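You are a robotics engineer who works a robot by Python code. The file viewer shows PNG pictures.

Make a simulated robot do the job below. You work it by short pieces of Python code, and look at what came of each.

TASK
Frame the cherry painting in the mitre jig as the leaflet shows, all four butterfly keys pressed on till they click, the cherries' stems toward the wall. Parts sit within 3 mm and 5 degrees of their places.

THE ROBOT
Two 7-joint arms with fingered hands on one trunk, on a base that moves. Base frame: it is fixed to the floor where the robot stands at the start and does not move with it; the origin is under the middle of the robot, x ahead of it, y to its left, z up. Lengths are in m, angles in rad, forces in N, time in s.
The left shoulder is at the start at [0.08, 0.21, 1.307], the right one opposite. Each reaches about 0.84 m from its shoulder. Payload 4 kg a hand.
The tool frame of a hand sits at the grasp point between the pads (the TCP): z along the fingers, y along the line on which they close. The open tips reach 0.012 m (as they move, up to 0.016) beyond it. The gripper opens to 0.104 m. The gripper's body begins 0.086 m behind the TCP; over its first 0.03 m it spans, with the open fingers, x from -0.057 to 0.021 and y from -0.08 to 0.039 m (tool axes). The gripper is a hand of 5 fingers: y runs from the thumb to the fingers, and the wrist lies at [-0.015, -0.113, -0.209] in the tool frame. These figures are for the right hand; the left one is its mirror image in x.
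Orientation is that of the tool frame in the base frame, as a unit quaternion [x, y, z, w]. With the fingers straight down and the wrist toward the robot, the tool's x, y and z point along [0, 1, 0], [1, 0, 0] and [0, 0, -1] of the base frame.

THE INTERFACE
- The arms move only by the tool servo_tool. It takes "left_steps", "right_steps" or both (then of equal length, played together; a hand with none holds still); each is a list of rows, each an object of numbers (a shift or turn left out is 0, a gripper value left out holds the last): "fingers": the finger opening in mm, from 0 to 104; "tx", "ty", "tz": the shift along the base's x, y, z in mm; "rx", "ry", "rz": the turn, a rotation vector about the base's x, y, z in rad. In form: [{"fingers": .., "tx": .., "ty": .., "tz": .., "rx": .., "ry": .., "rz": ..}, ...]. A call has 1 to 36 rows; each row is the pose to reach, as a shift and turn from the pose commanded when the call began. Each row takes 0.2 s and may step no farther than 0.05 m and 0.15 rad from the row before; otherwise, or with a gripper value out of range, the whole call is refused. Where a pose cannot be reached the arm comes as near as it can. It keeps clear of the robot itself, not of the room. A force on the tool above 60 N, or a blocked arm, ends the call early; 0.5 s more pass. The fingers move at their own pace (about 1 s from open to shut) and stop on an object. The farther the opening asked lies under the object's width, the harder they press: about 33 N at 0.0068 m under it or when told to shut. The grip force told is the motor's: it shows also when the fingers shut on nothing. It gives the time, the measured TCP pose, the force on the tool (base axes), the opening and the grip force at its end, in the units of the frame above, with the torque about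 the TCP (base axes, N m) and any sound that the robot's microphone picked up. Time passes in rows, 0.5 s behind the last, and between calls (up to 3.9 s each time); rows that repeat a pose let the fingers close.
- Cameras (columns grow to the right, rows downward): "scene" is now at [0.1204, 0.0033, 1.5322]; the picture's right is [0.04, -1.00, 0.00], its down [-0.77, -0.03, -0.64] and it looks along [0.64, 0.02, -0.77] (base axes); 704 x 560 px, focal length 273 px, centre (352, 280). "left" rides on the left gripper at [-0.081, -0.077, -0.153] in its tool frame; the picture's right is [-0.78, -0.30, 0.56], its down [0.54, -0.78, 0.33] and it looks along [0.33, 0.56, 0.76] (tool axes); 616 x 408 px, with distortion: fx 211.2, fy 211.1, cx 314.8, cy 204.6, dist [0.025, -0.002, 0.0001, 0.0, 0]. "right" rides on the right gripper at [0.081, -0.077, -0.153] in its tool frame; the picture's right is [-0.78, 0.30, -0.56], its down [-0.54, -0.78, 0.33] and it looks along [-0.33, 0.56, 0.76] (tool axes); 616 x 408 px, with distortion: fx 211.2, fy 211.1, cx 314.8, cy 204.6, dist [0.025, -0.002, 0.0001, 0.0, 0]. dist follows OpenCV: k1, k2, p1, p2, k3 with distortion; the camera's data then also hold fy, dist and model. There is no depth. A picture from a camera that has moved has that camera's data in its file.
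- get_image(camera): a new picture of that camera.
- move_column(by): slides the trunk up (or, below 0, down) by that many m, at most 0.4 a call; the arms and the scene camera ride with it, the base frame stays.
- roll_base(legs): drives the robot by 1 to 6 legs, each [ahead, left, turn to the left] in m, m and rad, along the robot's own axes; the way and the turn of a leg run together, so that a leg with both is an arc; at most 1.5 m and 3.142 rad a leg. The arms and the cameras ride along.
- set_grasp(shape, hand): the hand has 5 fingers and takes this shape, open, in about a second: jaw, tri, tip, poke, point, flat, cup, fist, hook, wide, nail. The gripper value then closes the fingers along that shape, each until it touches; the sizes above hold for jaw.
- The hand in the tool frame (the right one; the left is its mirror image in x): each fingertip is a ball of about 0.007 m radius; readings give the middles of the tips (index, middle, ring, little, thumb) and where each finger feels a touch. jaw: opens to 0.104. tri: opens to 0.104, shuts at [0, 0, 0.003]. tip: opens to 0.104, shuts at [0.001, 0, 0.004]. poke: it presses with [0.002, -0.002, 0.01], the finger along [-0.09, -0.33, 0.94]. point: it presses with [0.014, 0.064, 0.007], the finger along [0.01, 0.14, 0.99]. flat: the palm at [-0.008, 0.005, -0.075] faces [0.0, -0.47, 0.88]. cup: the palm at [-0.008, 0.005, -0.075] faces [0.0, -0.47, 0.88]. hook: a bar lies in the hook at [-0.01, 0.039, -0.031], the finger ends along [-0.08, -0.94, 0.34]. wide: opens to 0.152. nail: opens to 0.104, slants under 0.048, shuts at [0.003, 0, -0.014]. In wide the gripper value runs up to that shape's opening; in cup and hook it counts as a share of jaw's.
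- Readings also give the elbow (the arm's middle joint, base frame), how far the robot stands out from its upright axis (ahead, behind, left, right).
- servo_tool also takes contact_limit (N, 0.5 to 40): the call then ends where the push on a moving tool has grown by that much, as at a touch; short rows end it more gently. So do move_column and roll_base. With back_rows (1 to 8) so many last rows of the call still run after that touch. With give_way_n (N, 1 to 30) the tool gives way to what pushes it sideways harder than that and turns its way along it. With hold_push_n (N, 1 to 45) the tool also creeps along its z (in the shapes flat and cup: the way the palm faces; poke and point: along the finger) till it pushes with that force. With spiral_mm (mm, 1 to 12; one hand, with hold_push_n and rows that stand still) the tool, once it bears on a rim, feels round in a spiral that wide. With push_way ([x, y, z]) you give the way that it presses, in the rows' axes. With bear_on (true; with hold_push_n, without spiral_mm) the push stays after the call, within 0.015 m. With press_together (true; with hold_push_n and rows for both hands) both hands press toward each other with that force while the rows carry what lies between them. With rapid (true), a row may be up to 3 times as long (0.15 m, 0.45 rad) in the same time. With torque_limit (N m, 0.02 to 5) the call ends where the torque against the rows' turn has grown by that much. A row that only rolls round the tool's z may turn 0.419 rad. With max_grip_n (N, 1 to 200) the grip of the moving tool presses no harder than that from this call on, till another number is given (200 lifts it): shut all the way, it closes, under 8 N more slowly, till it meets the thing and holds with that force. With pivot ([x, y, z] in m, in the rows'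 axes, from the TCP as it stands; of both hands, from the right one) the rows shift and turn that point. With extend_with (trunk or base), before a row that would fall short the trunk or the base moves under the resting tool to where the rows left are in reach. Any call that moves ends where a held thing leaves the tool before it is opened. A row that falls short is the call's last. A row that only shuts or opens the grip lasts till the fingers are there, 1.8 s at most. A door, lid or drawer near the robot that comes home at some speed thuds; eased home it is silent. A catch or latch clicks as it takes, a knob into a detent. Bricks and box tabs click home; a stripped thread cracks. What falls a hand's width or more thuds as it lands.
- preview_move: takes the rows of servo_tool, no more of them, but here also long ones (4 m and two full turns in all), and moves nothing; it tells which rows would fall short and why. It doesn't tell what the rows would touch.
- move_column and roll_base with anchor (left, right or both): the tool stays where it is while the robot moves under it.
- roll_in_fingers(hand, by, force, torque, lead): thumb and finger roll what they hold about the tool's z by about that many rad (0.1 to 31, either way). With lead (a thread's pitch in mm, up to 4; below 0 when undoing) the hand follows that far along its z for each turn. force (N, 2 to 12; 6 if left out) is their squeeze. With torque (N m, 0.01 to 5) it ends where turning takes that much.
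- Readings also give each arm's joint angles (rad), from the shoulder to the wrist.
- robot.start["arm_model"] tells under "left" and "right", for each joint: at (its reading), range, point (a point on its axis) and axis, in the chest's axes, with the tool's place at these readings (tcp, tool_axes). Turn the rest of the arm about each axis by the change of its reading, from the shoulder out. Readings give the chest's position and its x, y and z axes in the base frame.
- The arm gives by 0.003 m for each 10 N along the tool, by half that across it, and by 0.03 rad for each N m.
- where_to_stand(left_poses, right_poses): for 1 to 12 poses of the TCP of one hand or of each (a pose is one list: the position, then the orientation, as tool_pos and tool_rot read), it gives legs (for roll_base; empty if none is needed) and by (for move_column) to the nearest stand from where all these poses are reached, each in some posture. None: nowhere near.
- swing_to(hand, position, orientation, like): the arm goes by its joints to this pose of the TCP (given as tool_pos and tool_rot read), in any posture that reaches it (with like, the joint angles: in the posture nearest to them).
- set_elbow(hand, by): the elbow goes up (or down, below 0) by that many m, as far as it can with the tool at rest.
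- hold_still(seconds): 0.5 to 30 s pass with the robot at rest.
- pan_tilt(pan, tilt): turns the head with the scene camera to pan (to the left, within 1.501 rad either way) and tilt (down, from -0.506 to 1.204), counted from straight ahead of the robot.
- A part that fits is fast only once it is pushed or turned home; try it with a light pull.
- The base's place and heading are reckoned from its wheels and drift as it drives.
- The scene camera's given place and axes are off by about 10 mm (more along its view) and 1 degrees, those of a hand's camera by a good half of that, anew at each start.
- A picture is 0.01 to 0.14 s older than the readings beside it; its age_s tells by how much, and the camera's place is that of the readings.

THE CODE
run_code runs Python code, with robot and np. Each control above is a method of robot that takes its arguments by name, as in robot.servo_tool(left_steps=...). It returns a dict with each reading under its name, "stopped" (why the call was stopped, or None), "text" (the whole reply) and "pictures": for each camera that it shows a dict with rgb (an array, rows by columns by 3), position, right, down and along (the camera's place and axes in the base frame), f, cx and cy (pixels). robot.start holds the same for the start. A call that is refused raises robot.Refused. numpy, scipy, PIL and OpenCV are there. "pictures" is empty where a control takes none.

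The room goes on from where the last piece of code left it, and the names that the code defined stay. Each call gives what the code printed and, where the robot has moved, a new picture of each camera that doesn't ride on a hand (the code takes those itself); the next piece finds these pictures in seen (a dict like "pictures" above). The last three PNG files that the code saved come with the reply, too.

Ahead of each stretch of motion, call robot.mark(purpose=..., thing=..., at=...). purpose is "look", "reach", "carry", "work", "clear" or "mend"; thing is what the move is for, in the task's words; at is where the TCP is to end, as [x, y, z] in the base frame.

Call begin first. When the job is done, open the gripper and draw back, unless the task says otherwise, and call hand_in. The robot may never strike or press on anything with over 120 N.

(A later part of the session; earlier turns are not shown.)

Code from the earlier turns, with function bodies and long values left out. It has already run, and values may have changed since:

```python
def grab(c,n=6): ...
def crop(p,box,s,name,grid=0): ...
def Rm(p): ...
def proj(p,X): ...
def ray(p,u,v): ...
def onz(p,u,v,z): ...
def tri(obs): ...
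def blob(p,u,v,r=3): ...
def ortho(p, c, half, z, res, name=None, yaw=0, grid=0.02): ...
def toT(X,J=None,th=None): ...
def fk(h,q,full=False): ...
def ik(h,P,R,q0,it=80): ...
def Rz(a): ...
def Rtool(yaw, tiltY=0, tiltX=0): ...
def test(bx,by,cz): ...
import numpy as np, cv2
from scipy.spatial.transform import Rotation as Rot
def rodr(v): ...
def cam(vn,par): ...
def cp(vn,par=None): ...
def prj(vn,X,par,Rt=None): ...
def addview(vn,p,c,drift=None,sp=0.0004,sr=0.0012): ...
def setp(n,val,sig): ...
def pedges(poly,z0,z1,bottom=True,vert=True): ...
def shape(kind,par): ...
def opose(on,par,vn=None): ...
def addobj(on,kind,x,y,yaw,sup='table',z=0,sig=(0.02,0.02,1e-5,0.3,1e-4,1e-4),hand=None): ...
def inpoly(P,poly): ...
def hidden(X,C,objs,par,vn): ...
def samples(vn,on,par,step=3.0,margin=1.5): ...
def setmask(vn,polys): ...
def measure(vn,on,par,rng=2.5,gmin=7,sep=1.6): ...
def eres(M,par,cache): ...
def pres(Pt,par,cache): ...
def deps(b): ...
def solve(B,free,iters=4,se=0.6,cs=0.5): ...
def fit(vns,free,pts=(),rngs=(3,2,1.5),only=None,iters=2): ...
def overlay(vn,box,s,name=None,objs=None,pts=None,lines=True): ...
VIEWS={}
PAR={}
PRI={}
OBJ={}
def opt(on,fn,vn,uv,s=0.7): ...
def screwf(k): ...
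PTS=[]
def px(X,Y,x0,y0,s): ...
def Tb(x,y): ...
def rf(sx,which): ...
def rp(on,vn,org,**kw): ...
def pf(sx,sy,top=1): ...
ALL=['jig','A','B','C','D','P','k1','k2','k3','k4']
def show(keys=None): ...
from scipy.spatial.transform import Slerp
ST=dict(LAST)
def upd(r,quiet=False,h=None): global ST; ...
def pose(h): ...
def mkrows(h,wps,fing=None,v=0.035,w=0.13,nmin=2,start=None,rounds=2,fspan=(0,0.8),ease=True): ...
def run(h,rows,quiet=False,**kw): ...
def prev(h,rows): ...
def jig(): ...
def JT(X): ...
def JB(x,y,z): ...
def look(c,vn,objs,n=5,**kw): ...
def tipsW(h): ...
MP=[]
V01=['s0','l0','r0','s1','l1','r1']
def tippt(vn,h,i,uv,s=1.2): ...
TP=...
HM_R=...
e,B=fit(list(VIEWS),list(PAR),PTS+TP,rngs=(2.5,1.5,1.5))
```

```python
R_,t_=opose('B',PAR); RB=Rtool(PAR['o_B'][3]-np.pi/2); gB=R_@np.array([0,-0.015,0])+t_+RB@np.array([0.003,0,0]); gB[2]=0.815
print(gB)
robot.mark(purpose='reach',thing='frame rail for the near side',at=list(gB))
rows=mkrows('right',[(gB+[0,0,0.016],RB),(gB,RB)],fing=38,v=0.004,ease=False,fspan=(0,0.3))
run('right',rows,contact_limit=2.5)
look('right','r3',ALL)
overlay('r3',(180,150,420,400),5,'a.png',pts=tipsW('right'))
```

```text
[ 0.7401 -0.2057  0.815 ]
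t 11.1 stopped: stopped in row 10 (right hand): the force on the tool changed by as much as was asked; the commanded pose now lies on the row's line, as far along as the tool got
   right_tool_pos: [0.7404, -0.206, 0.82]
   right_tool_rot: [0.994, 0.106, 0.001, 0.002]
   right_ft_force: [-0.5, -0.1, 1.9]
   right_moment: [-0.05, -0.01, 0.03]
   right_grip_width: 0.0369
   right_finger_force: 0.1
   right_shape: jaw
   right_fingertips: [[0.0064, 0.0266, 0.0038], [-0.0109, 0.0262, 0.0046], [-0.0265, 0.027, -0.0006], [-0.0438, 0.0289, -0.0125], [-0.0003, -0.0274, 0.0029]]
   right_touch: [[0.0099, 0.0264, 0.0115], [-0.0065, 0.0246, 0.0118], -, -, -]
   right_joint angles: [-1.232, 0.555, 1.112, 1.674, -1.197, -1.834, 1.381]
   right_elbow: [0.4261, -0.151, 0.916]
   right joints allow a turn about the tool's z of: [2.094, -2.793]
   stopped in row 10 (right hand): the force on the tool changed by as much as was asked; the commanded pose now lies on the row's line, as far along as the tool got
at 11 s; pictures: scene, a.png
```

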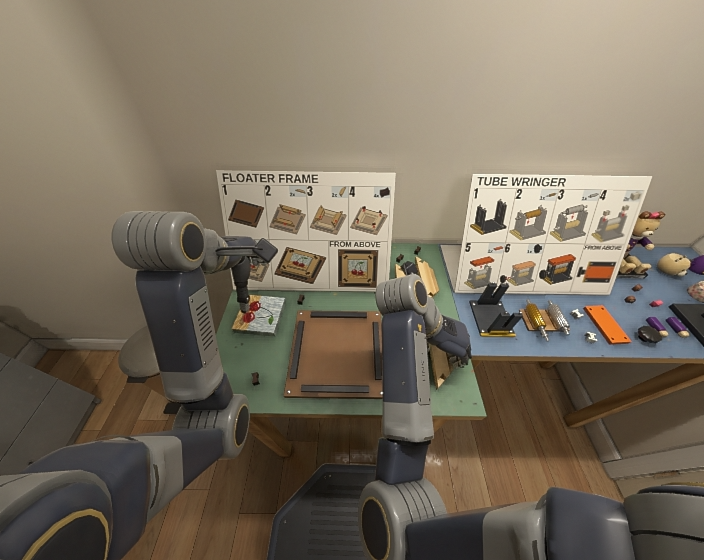

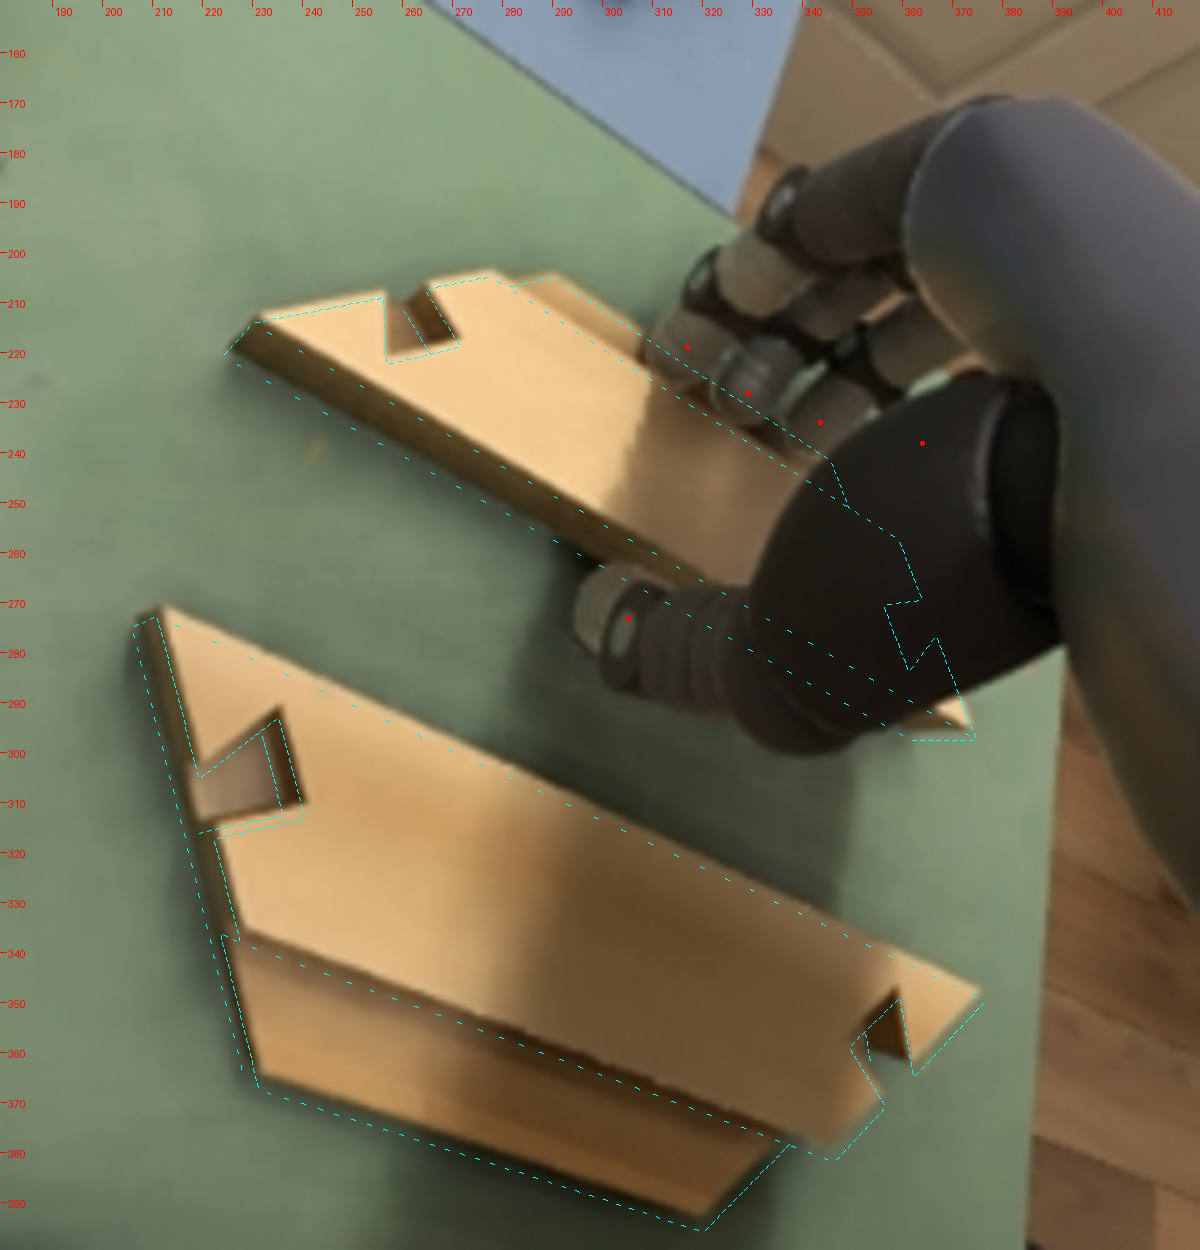

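```python
run('right',[dict(tz=0.3,fingers=20)]*2,max_grip_n=15)
look('right','r4',ALL)
overlay('r4',(200,180,400,320),6,'a.png',pts=tipsW('right'),lines=False)
```

```text
t 12.5 stopped: None
   right_tool_pos: [0.741, -0.2042, 0.8203]
   right_tool_rot: [0.994, 0.106, 0.0, 0.001]
   right_ft_force: [0.1, 0.3, -0.1]
   right_moment: [-0.02, -0.04, 0.01]
   right_grip_width: 0.0243
   right_finger_force: 15.0
   right_shape: jaw
   right_fingertips: [[0.005, 0.02, 0.0039], [-0.0106, 0.0187, 0.0041], [-0.0273, 0.0182, -0.0001], [-0.0432, 0.0156, -0.0119], [0.002, -0.0203, 0.0032]]
   right_touch: [[0.0066, 0.016, 0.0053], [-0.0114, 0.0137, 0.0034], [-0.0275, 0.013, 0.0008], -, [0.0014, -0.0154, 0.0033]]
   right_joint angles: [-1.244, 0.571, 1.136, 1.67, -1.213, -1.817, 1.377]
   right_elbow: [0.4247, -0.1463, 0.9185]
   right joints allow a turn about the tool's z of: [2.094, -2.793]
at 13 s; pictures: scene, a.png
```

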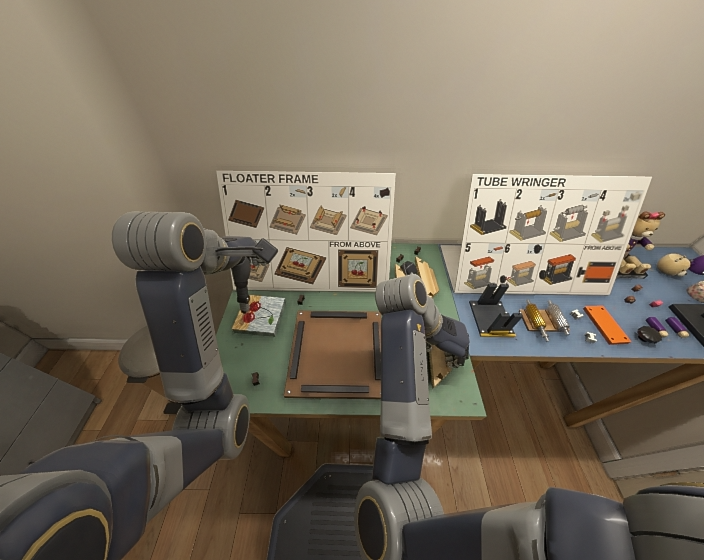

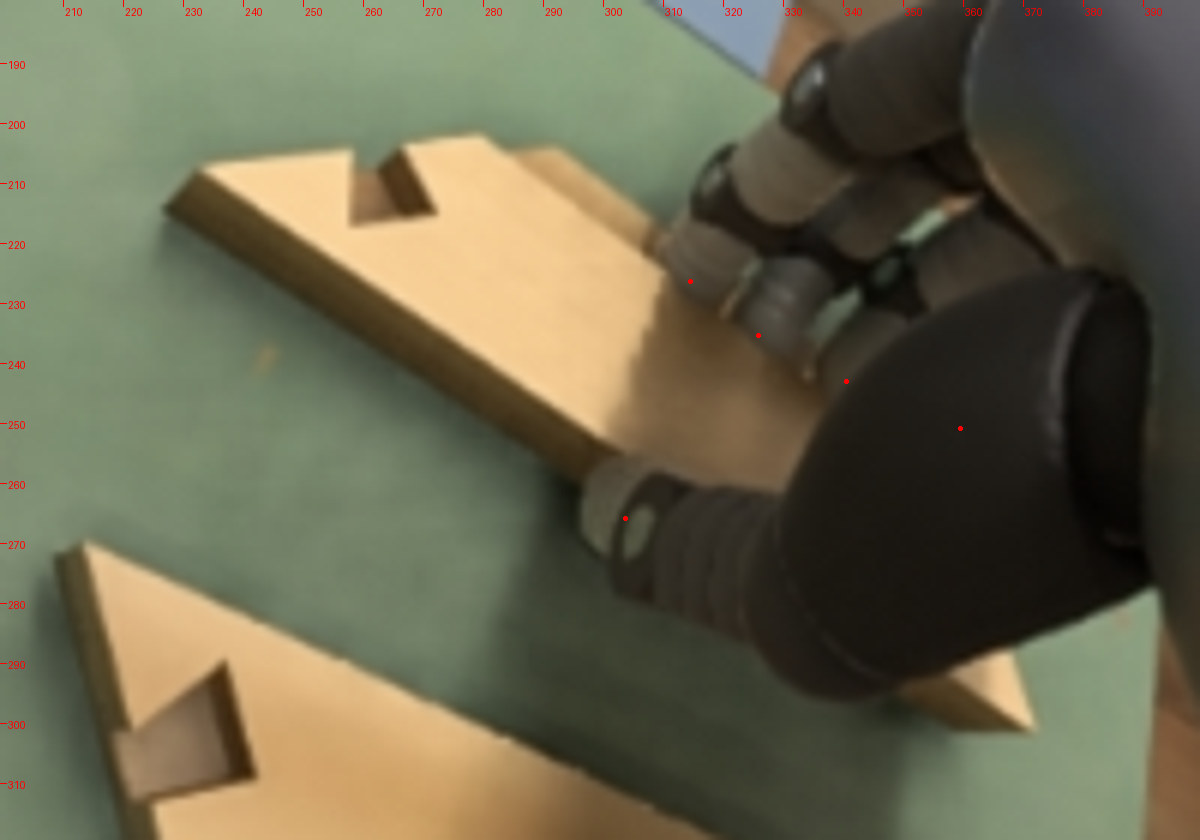

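```python
HM_G=[(293,258),(312,252),(330,258),(335,243),(306,222),(330,180),(380,165),(616,250),(616,408),(440,408),(390,282),(340,301),(293,282)]
def ingrip(on,src,h,vn,sig=(0.004,0.003,0.002,0.1,0.03,0.03)):
    R,t=opose(src,PAR,vn); Rt,tt=VIEWS[vn]['tool'][h]; F=np.diag([1.,-1,-1]); Rl=F@Rt.T@R; tl=F@Rt.T@(t-tt)
    yaw=np.arctan2(Rl[1,0],Rl[0,0]); rv=Rot.from_matrix(Rz(-yaw)@Rl).as_rotvec()
    OBJ[on]=dict(kind=OBJ[src]['kind'],on=None,hand=h); setp('o_'+on,[*tl,yaw,rv[0],rv[1]],sig)
def toolfor(on,R,t):
    x=PAR['o_'+on]; F=np.diag([1.,-1,-1]); Rl=F@rodr([0,0,x[3]])@rodr([x[4],x[5],0]); Rt=R@Rl.T
    return t-Rt@F@x[:3],Rt
# touch: ledge top at 0.8085
PRI['zt']=(np.array([0.8003]),np.array([0.0007]))
setmask('r3',[HM_R]); setmask('r4',[HM_G])
e,B=fit(['r3'],['v_r3'],rngs=(4,3,2)); print(e,PAR['v_r3'])
VIEWS['r4']['objs']=[o for o in ALL if o!='B']
e,B=fit(['r4'],['v_r4'],rngs=(4,3,2)); print(e,PAR['v_r4'])
ingrip('Bh','B','right','r4'); PAR['o_Bh'][3]-=0.07; VIEWS['r4']['objs'].append('Bh')
e,B=fit(['r4'],['o_Bh'],rngs=(5,4,3,2,1.5),only=['Bh']); show(['o_Bh'])
overlay('r4',(200,180,400,320),6,'a.png',pts=tipsW('right'))
```

```text
0.09851787696520581 [-0.0008  0.0014  0.0006  0.0009  0.0001  0.0011]
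0.4424067804483703 [-0.0004  0.0017 -0.0005  0.0014 -0.0009  0.0031]
o_Bh [ -2.6  12.9 -21.1 -58.4   4.4   1.4] [0.2 0.4 0.7 4.  7.6 8.3]
at 13 s; pictures: a.png
```

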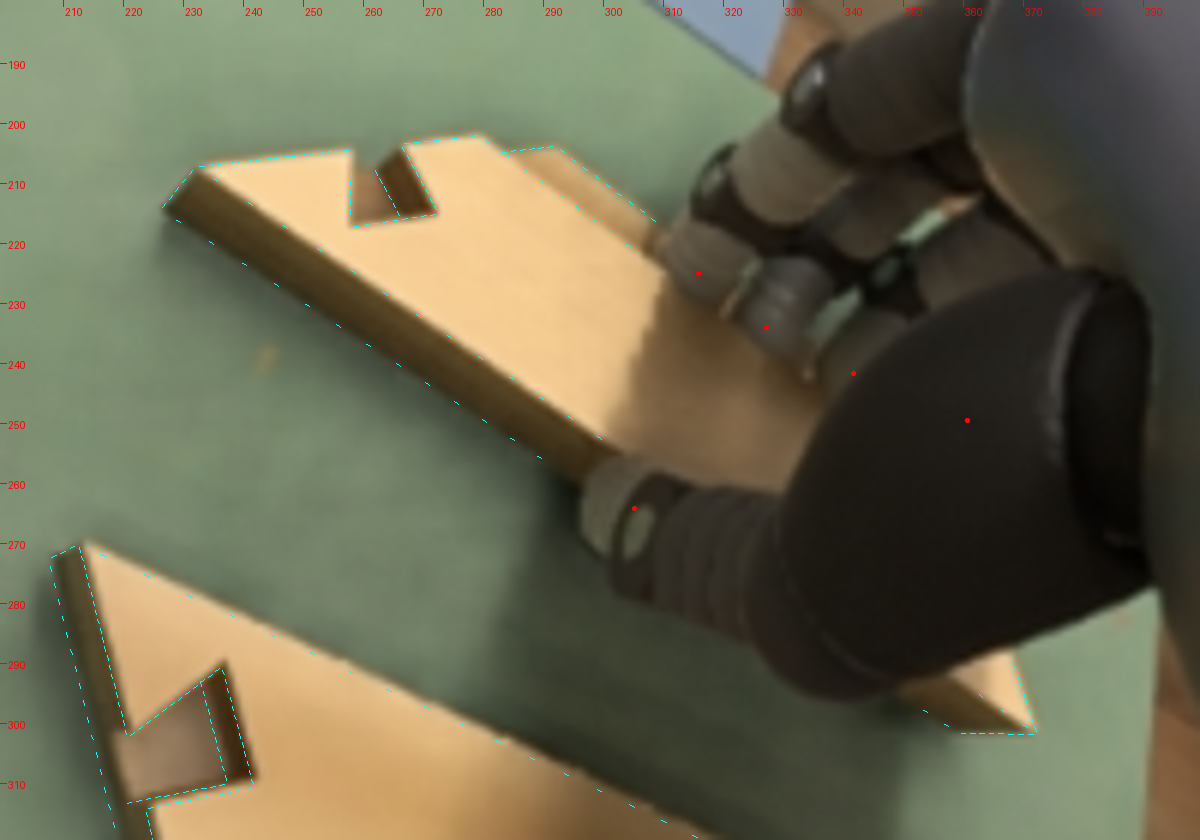

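```python
for b in fit(['r4'],['v_r4'],rngs=(3,2))[1]: print(b['on'],len(b['I']),np.median(np.abs(eres(b,PAR,{}))))
overlay('r4',(0,0,420,408),3.4,'a.png')
overlay('r3',(0,0,420,408),3.4,'b.png')
```

```text
jig 19 0.32189324976547257
A 195 0.09370496056116502
C 151 0.18121654996767345
D 124 0.06487421615832929
Bh 79 0.06326871720353781
at 13 s; pictures: a.png, b.png
```

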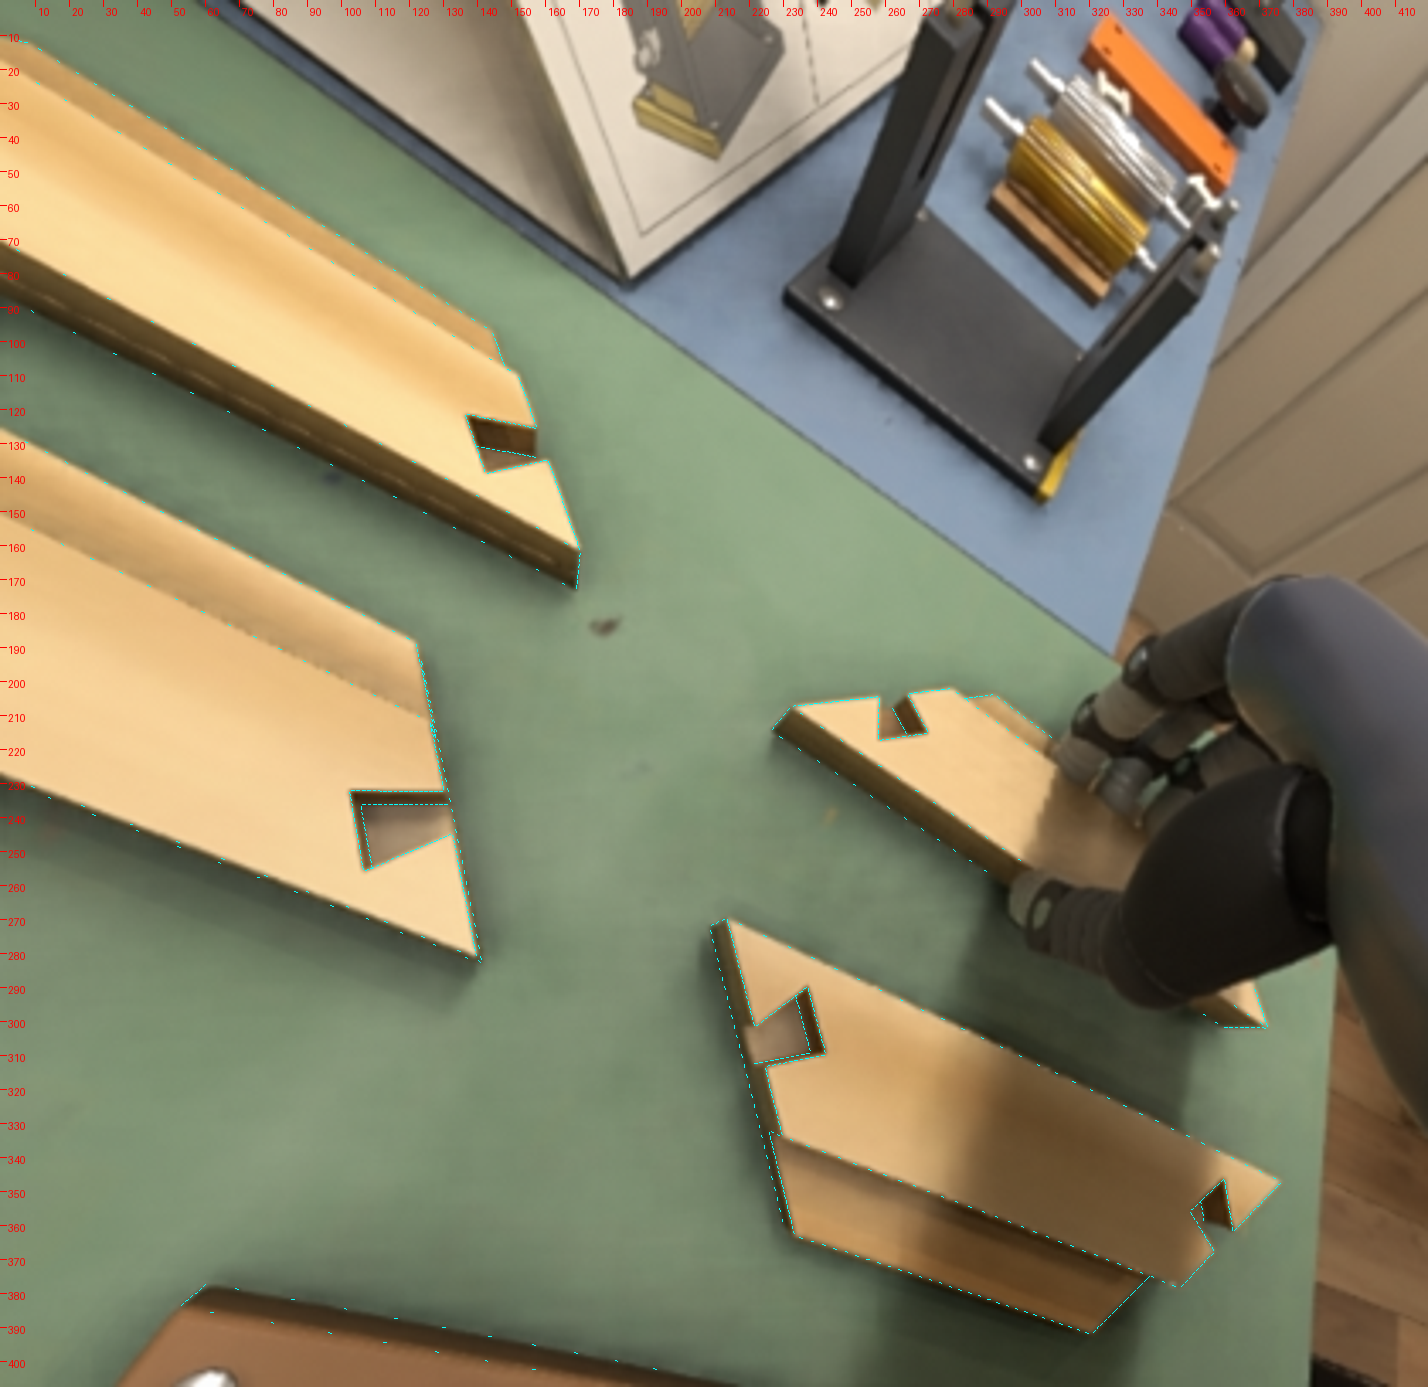

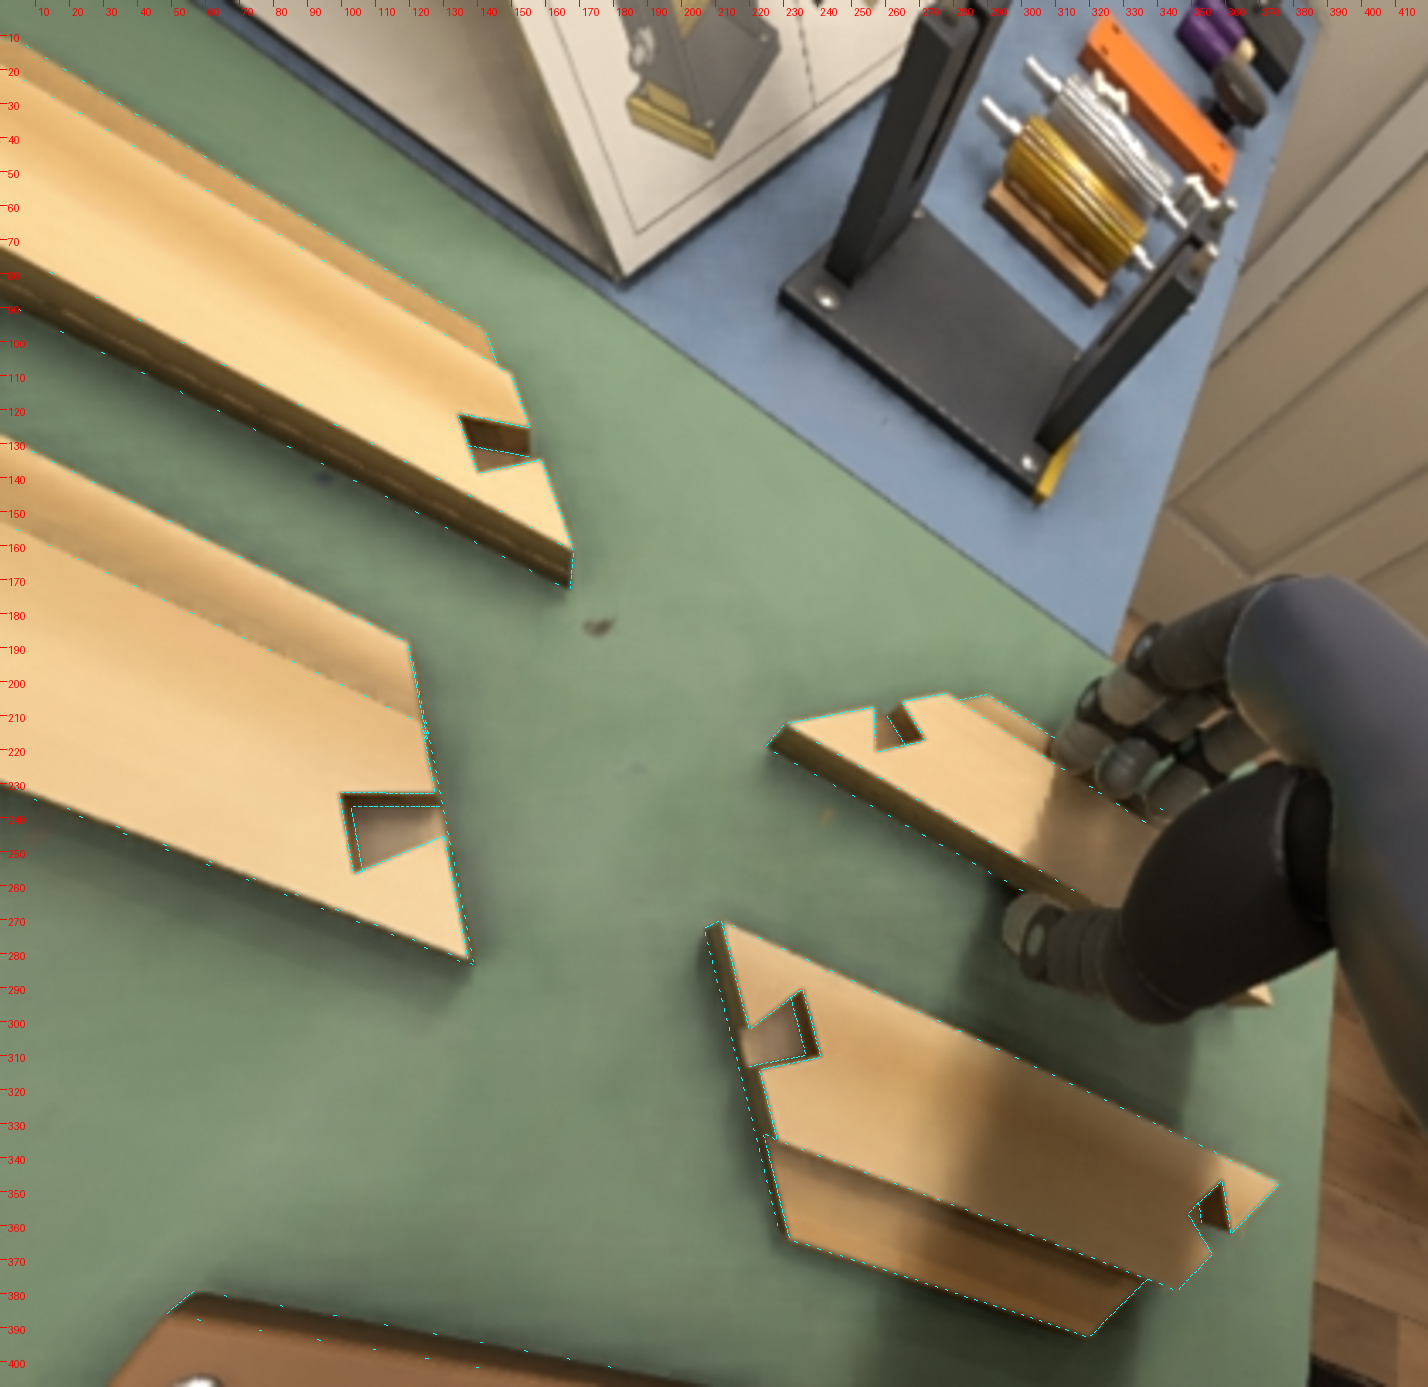

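```python
def align(vn,only=None,rngs=(6,4,3,3,2,1.5,1.5)):
    only=only or [o for o in VIEWS[vn]['objs'] if not OBJ[o].get('hand')]
    e,B=fit([vn],['v_'+vn],rngs=rngs,only=only,iters=3); print(vn,'res %.2f'%e,np.round(PAR['v_'+vn]*1000,1),sum(len(b['I']) for b in B)); return e
def fitobj(vn,on,rngs=(4,3,2,1.5,1.5)):
    e,B=fit([vn] if isinstance(vn,str) else vn,['o_'+on],rngs=rngs,only=[on],iters=3); print('res %.2f'%e,sum(len(b['I']) for b in B),end=' '); show(['o_'+on]); return e
def zj(): return PAR['zt'][0]+PAR['d_jig'][1]
def railplace(side,out=0.0,dz=0.0):
    a={'far':0,'left':np.pi/2,'near':np.pi,'right':-np.pi/2}[side]; r=PAR['d_rail'][0]/2+out
    return Rz(jig()[1]+a-np.pi/2),JB(r*np.cos(a),r*np.sin(a),zj()+dz)
def rel(on,vn):
    R,t=opose(on,PAR,vn); Rl=Rz(-jig()[1])@R; yaw=np.arctan2(Rl[1,0],Rl[0,0]); rv=Rot.from_matrix(Rz(-yaw)@Rl).as_rotvec()
    print(on,'in jig frame mm',np.round((JT(t)-[0,0,zj()])*1000,2),'yaw %.2f'%np.degrees(yaw),'tilt',np.round(np.degrees(rv[:2]),2))
P1,R1=toolfor('Bh',*railplace('near',0,0.016)); P0,R0=pose('right')
Rm_=Slerp([0,1],Rot.from_matrix([R0,R1]))
wps=[(P0+[0,0,0.05],R0),(P1+[0,0,0.03],Rm_(0.95).as_matrix()),(P1,R1)]
rows=mkrows('right',wps); prev('right',rows)
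robot.mark(purpose='carry',thing='frame rail for the near side',at=list(P1-[0,0,0.016]))
run('right',rows)
REST=[o for o in ALL if o!='B']
look('right','r5',REST+['Bh']); setmask('r5',[HM_G]); look('left','l5',REST); look('scene','s5',REST)
overlay('r5',(0,0,616,408),2.4,'a.png',pts=tipsW('right'))
```

```text
16 every row is in reach
right fingertips at the last pose, as now bent (base frame): [[0.635, 0.014, 0.845], [0.639, -0.001, 0.845], [0.643, -0.018, 0.849], [0.645, -0.033, 0.86], [0.598, -0.001, 0.846]]
t 16.2 stopped: None
   right_tool_pos: [0.6178, 0.0043, 0.849]
   right_tool_rot: [0.594, 0.804, 0.003, -0.005]
   right_ft_force: [-0.2, 0.0, -0.3]
   right_moment: [0.0, 0.02, -0.05]
   right_grip_width: 0.0247
   right_finger_force: 15.5
   right_shape: jaw
   right_fingertips: [[0.0053, 0.0198, 0.004], [-0.0106, 0.0187, 0.0041], [-0.0282, 0.0193, -0.0007], [-0.0432, 0.0156, -0.0119], [-0.0011, -0.0202, 0.0018]]
   right_touch: [[0.0049, 0.0152, 0.0041], [-0.0112, 0.0134, 0.0044], [-0.0278, 0.0142, 0.0013], -, [-0.0008, -0.0146, 0.0026]]
   right_joint angles: [-1.585, 0.202, 0.627, 1.979, -0.586, -1.648, 0.667]
   right_elbow: [0.4039, -0.2654, 0.878]
   right joints allow a turn about the tool's z of: [1.222, -1.92]
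at 16 s; pictures: scene, a.png
```

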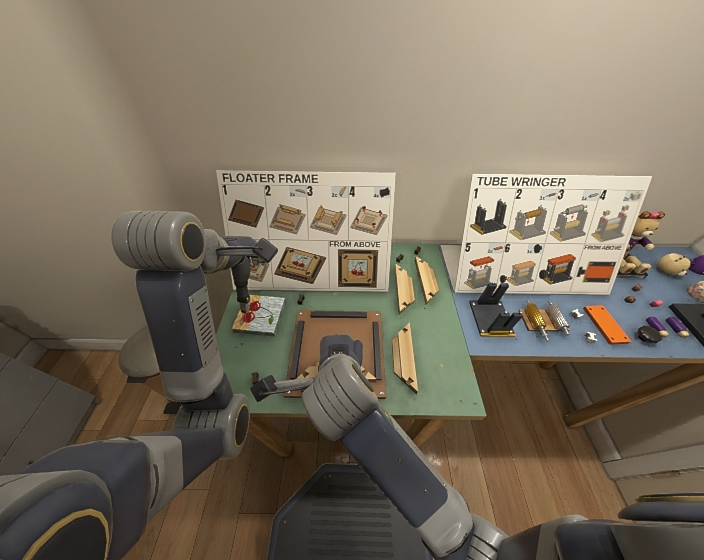

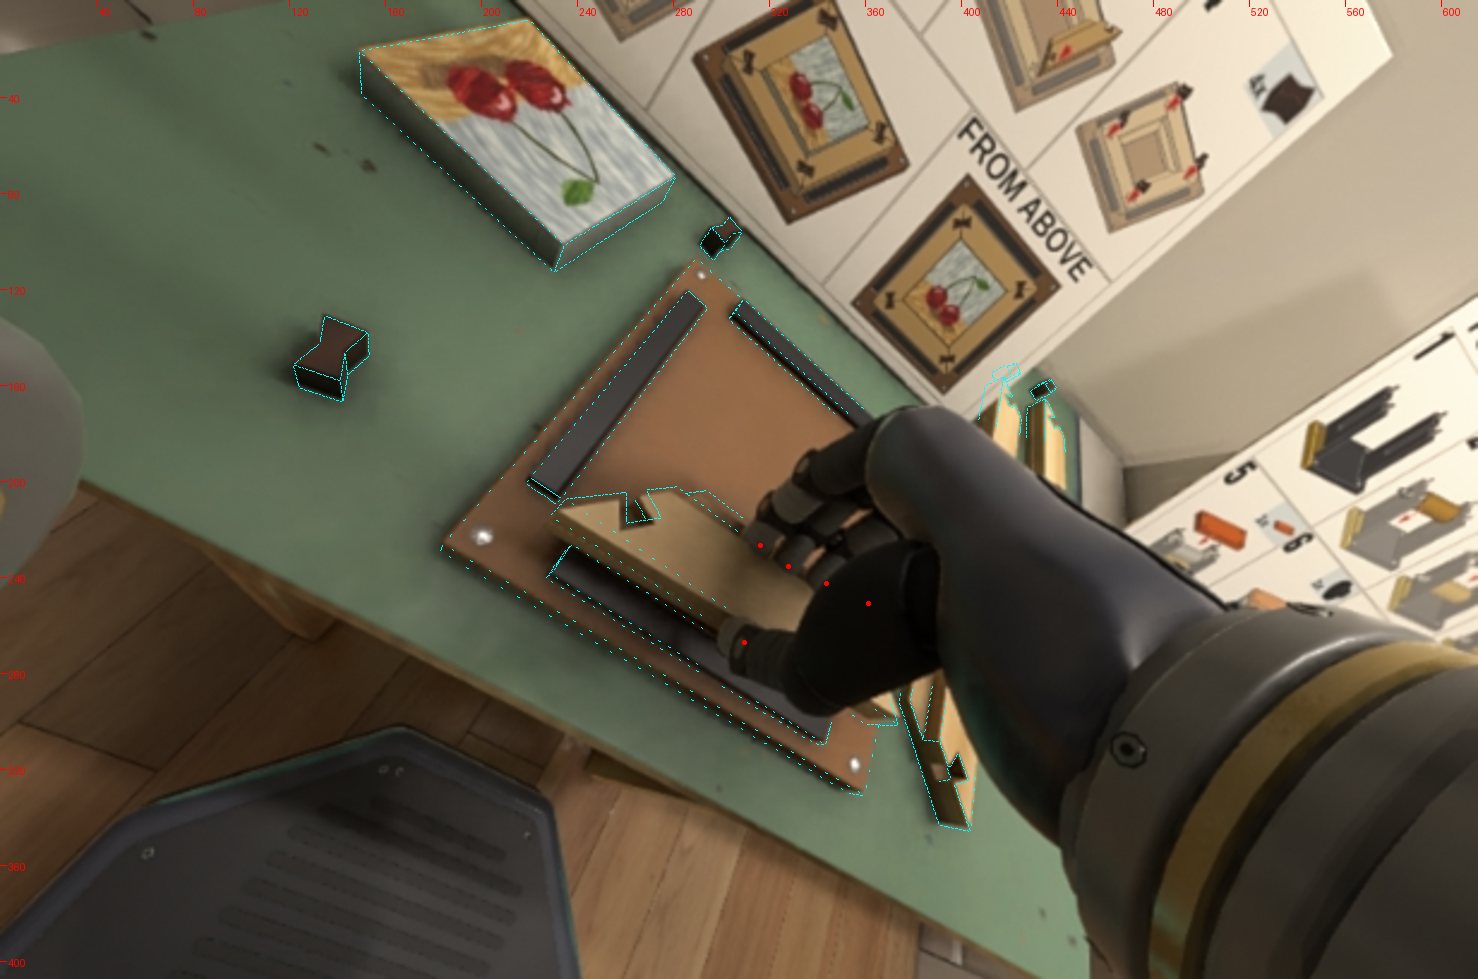

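```python
VIEWS['r5']['objs']=['jig','A','P','k1','k2','Bh']
align('r5'); 
PRI['o_Bh']=(PAR['o_Bh'].copy(),np.array([0.002,0.002,0.001,0.03,0.03,0.03]))
fitobj('r5','Bh'); rel('Bh','r5')
overlay('r5',(170,150,400,345),6,'a.png',pts=tipsW('right'))
overlay('l5',(400,200,616,408),5,'b.png',objs=['jig'])
```

```text
r5 res 0.15 [-0.4 -0.6 -0.  -0.2 -0.2 -1.3] 547
res 0.08 79 o_Bh [ -2.6  14.3 -20.7 -13.8  29.8   9.4] [0.3 0.3 0.6 3.7 8.2 7.7]
Bh in jig frame mm [-84.6   -0.41  17.68] yaw 92.60 tilt [ 1.78 -0.11]
at 16 s; pictures: a.png, b.png
```

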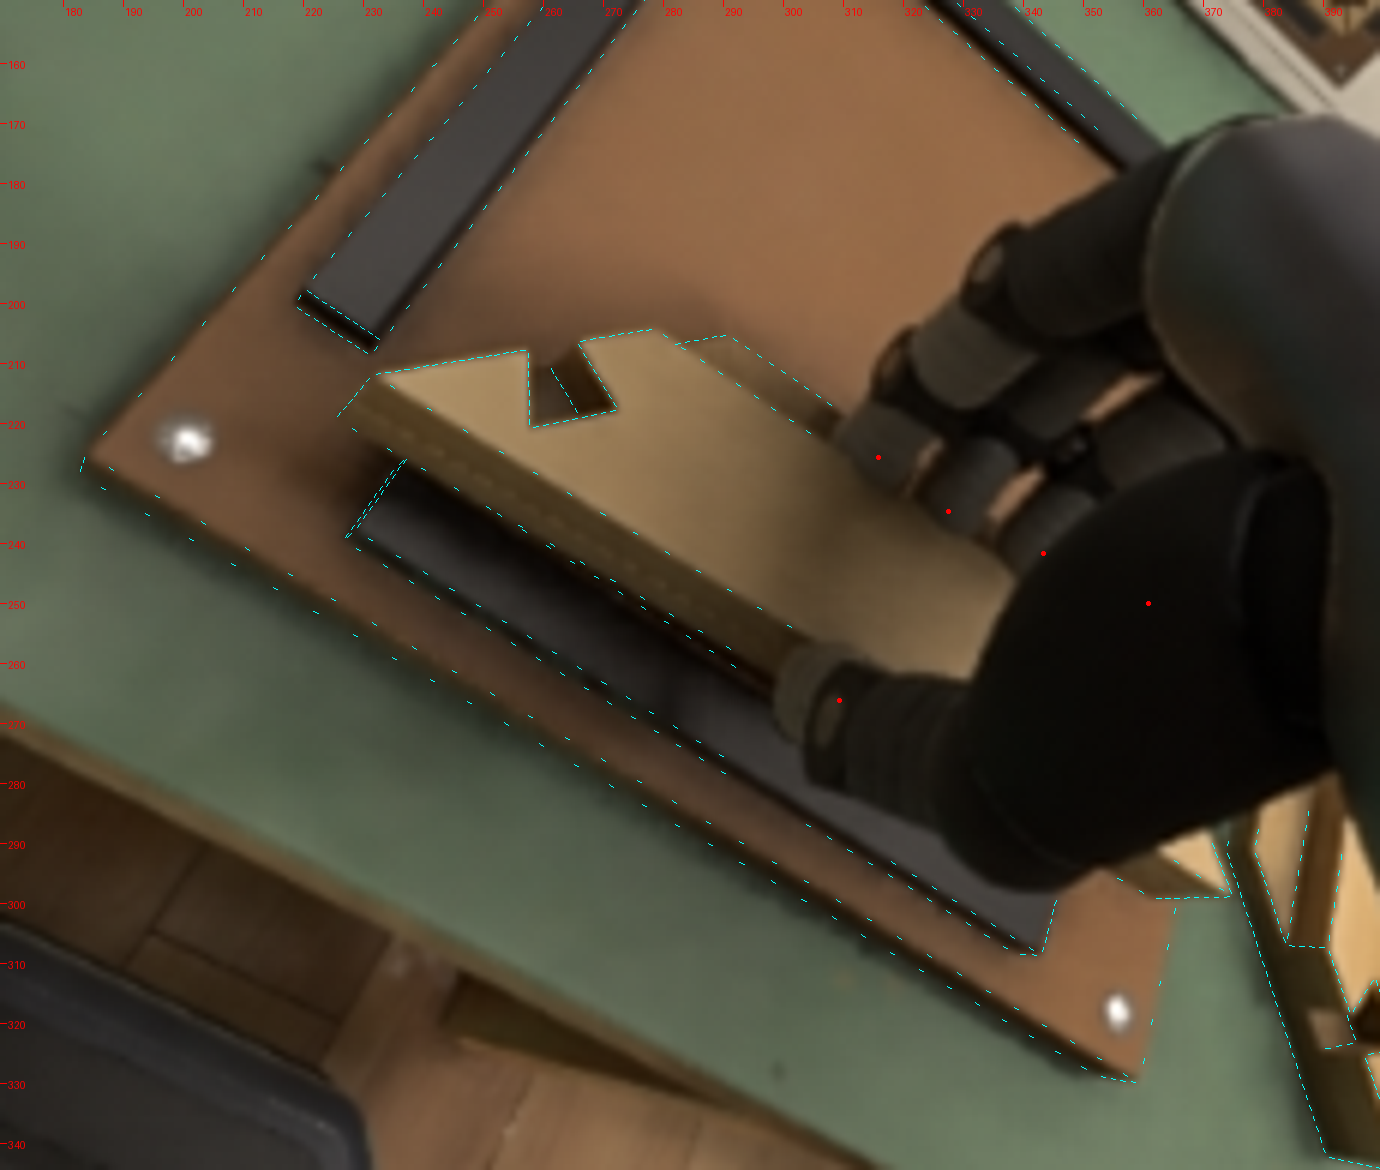

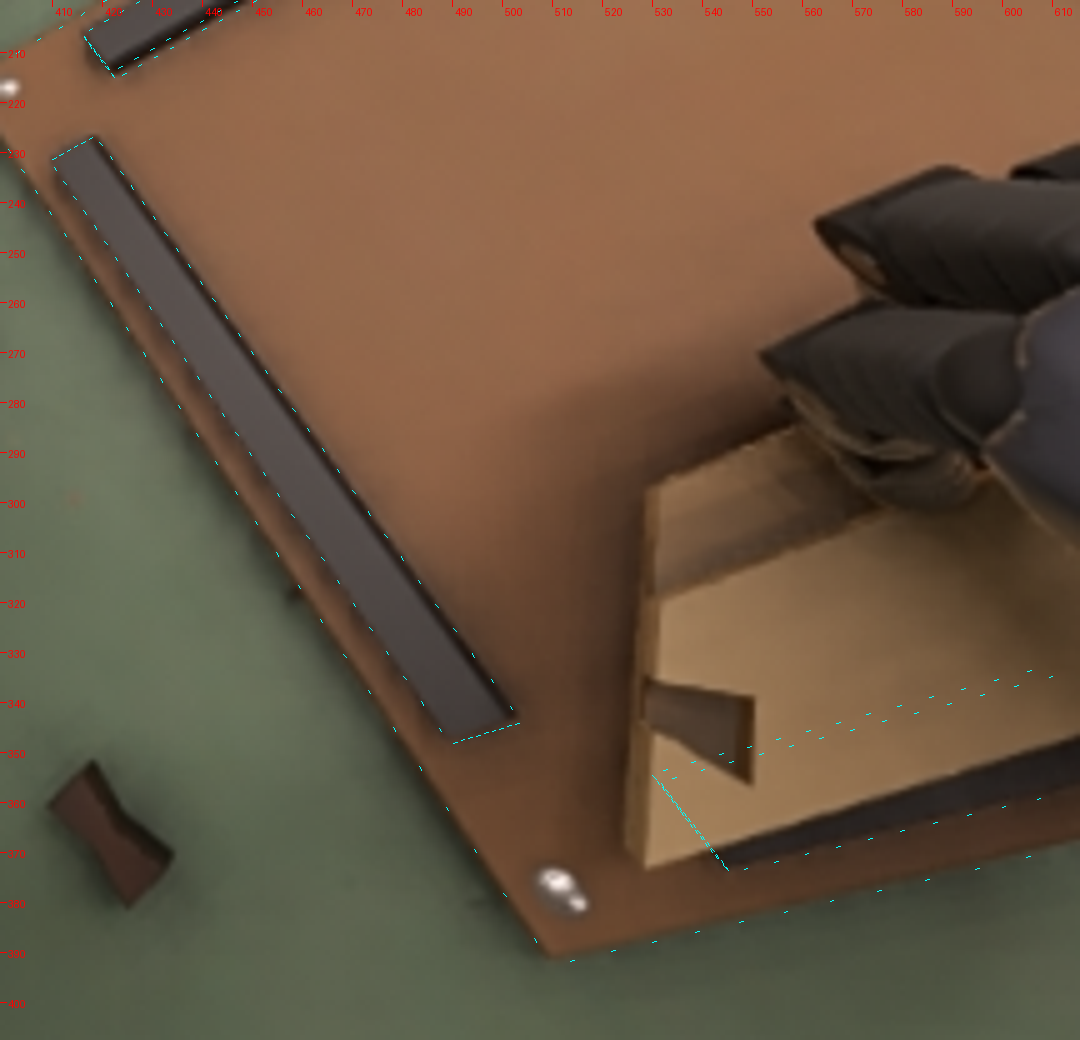

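```python
def toworld(on,src,vn,sig=(0.002,0.002,0.002,0.03,0.03,0.03)):
    R,t=opose(src,PAR,vn); yaw=np.arctan2(R[1,0],R[0,0]); rv=Rot.from_matrix(Rz(-yaw)@R).as_rotvec()
    OBJ[on]=dict(kind=OBJ[src]['kind'],on=None,hand=None); setp('o_'+on,[*t,yaw,rv[0],rv[1]],sig)
toworld('B5','Bh','r5'); VIEWS['r5']['objs']=['jig','A','P','k1','k2','B5']
VIEWS['l5']['objs']=['jig','P','k1','k2','B5']; setmask('l5',[[(548,225),(616,215),(616,320),(570,305),(548,275)],[(300,275),(335,275),(350,320),(300,320)]])
align('l5',only=['jig','P','k1','k2'])
fitobj(['r5','l5'],'B5'); rel('B5','r5')
e,B=fit(list(v for v in VIEWS if v not in('s5','r4')),[k for k in PAR if k not in ('o_Bh',)],PTS+TP,rngs=(1.5,1.5)); print(e); show(); show([k for k in PAR if k[0]=='v']); rel('B5','r5')
overlay('l5',(400,200,616,408),5,'b.png')
```

```text
l5 res 0.12 [-0.5  0.1 -0.6  0.5  1.7 -0.4] 408
res 0.15 190 o_B5 [ 604.3   -2.8  828.4 1854.6   26.2   -4. ] [0.1 0.1 0.2 1.7 6.4 3.8]
B5 in jig frame mm [-84.63  -0.28  17.79] yaw 92.63 tilt [ 1.5  -0.23]
0.12349604420068623
m_scene [-5.2  4.5 10.6  1.9 12.3  0.9] [1.5 1.4 1.4 2.  2.5 2.4]
m_left [-2.2  1.8 -7.7 -8.4  7.8  7.3] [1.  0.8 0.8 1.7 1.6 2.2]
m_right [ -1.1  -2.6 -12.4   6.    2.8  -7.8] [0.4 0.6 0.8 1.7 1.3 2. ]
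dr0 [-0.5 -3.3  5.9] [0.9 1.2 1.4]
zt [799.9] [0.6]
d_jig [105.   11.4  83.4  13.6  70.1   7.2  96.1   0.1] [0.2 0.1 0.2 0.1 0.2 0.1 0.2 0.3]
d_rail [164.9  30.   14.1  18.8   8.   25.5   3.9   6.9  11.2  10.6] [0.4 0.1 0.1 0.1 0.1 0.1 0.1 0.1 0.1 0.2]
d_key [10.8  3.4  6.1 15.5] [0.1 0.2 0.1 0.2]
d_paint [51.1 51.2 19. ] [0.1 0.1 0.2]
o_jig [686.6  17.2   0.  236.7   0.    0. ] [0.5 0.5 0.  2.5 0.1 0.1]
o_A [ 714.5 -152.8    0.  3356.4    0.     0. ] [0.4 0.4 0.  2.6 0.1 0.1]
o_B [ 733.9 -192.3    0.   218.3   -0.    -0. ] [0.4 0.4 0.  2.7 0.1 0.1]
o_C [902.1 -90.5   0.  210.5  -0.   -0. ] [0.7 0.8 0.  2.7 0.1 0.1]
o_D [ 948.6 -149.7    0.   279.8    0.    -0. ] [0.7 0.9 0.  2.7 0.1 0.1]
o_P [  728.8   230.6     0.  -1423.1     0.      0. ] [1.  0.9 0.  3.  0.1 0.1]
o_k1 [579.1 168.    0.  569.6  -0.   -0. ] [ 0.9  0.8  0.  13.2  0.1  0.1]
o_k2 [799.4 149.4   0.   82.2  -0.    0. ] [ 0.9  0.9  0.  16.4  0.1  0.1]
o_k3 [1018.1  -82.4    0.  -388.2    0.    -0. ] [ 1.2  1.1  0.  65.2  0.1  0.1]
o_k4 [1065.7 -131.     0.  -277.9   -0.    -0. ] [ 1.3  1.2  0.  42.3  0.1  0.1]
o_Bh [ -2.6  14.3 -20.7 -13.8  29.8   9.4] [0.3 0.3 0.6 3.7 8.2 7.7]
o_B5 [ 604.3   -2.9  829.  1853.6   25.8   -4.3] [0.5 0.5 0.6 3.1 6.5 4. ]
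v_s0 [-0.2  0.1  0.2  0.1 -0.1 -0.3] [0.6 0.7 0.7 1.4 1.4 1.5]
v_s1 [ 0.1  0.1 -0.1 -0.3 -0.2  0.2] [0.6 0.6 0.6 1.4 1.4 1.4]
v_l0 [ 0.2 -0.3  0.5 -1.4 -1.6  0.7] [0.6 0.6 0.5 1.2 1.3 1.4]
v_l1 [ 0.4  0.3  0.9 -0.5 -0.7 -0.2] [0.4 0.4 0.3 1.2 1.2 1. ]
v_r0 [-0.   0.2  0.1 -0.9 -0.2  0.2] [0.6 0.6 0.5 1.1 1.2 1.4]
v_r1 [ 0.5 -1.  -0.4 -1.4 -0.5  0.1] [0.5 0.5 0.3 1.1 1.3 0.8]
v_r2 [ 0.7 -0.3  0.1  0.5 -1.1 -1.1] [0.4 0.4 0.3 1.4 1.  0.8]
v_s2 [ 0.1 -0.1 -0.1  0.1  0.2 -0. ] [0.6 0.6 0.6 1.4 1.4 1.4]
v_l2 [-0.1 -0.1 -0.4  0.7  1.  -0.1] [0.4 0.4 0.3 1.2 1.2 1. ]
v_r3 [-0.3  0.4  0.4  0.3  0.1  0.9] [0.3 0.3 0.3 1.  0.9 0.8]
v_r4 [0. 0. 0. 0. 0. 0.] [0.4 0.4 0.4 1.2 1.2 1.2]
v_r5 [-0.  -0.1 -0.2 -0.2 -0.1 -1.1] [0.4 0.4 0.3 0.9 1.  0.8]
v_l5 [-0.2  0.  -0.3  0.2  0.8 -0.2] [0.3 0.3 0.3 1.  1.  0.9]
v_s5 [0. 0. 0. 0. 0. 0.] [0.4 0.4 0.4 1.2 1.2 1.2]
B5 in jig frame mm [-84.74  -0.28  17.72] yaw 92.64 tilt [ 1.48 -0.25]
at 16 s; pictures: b.png
```

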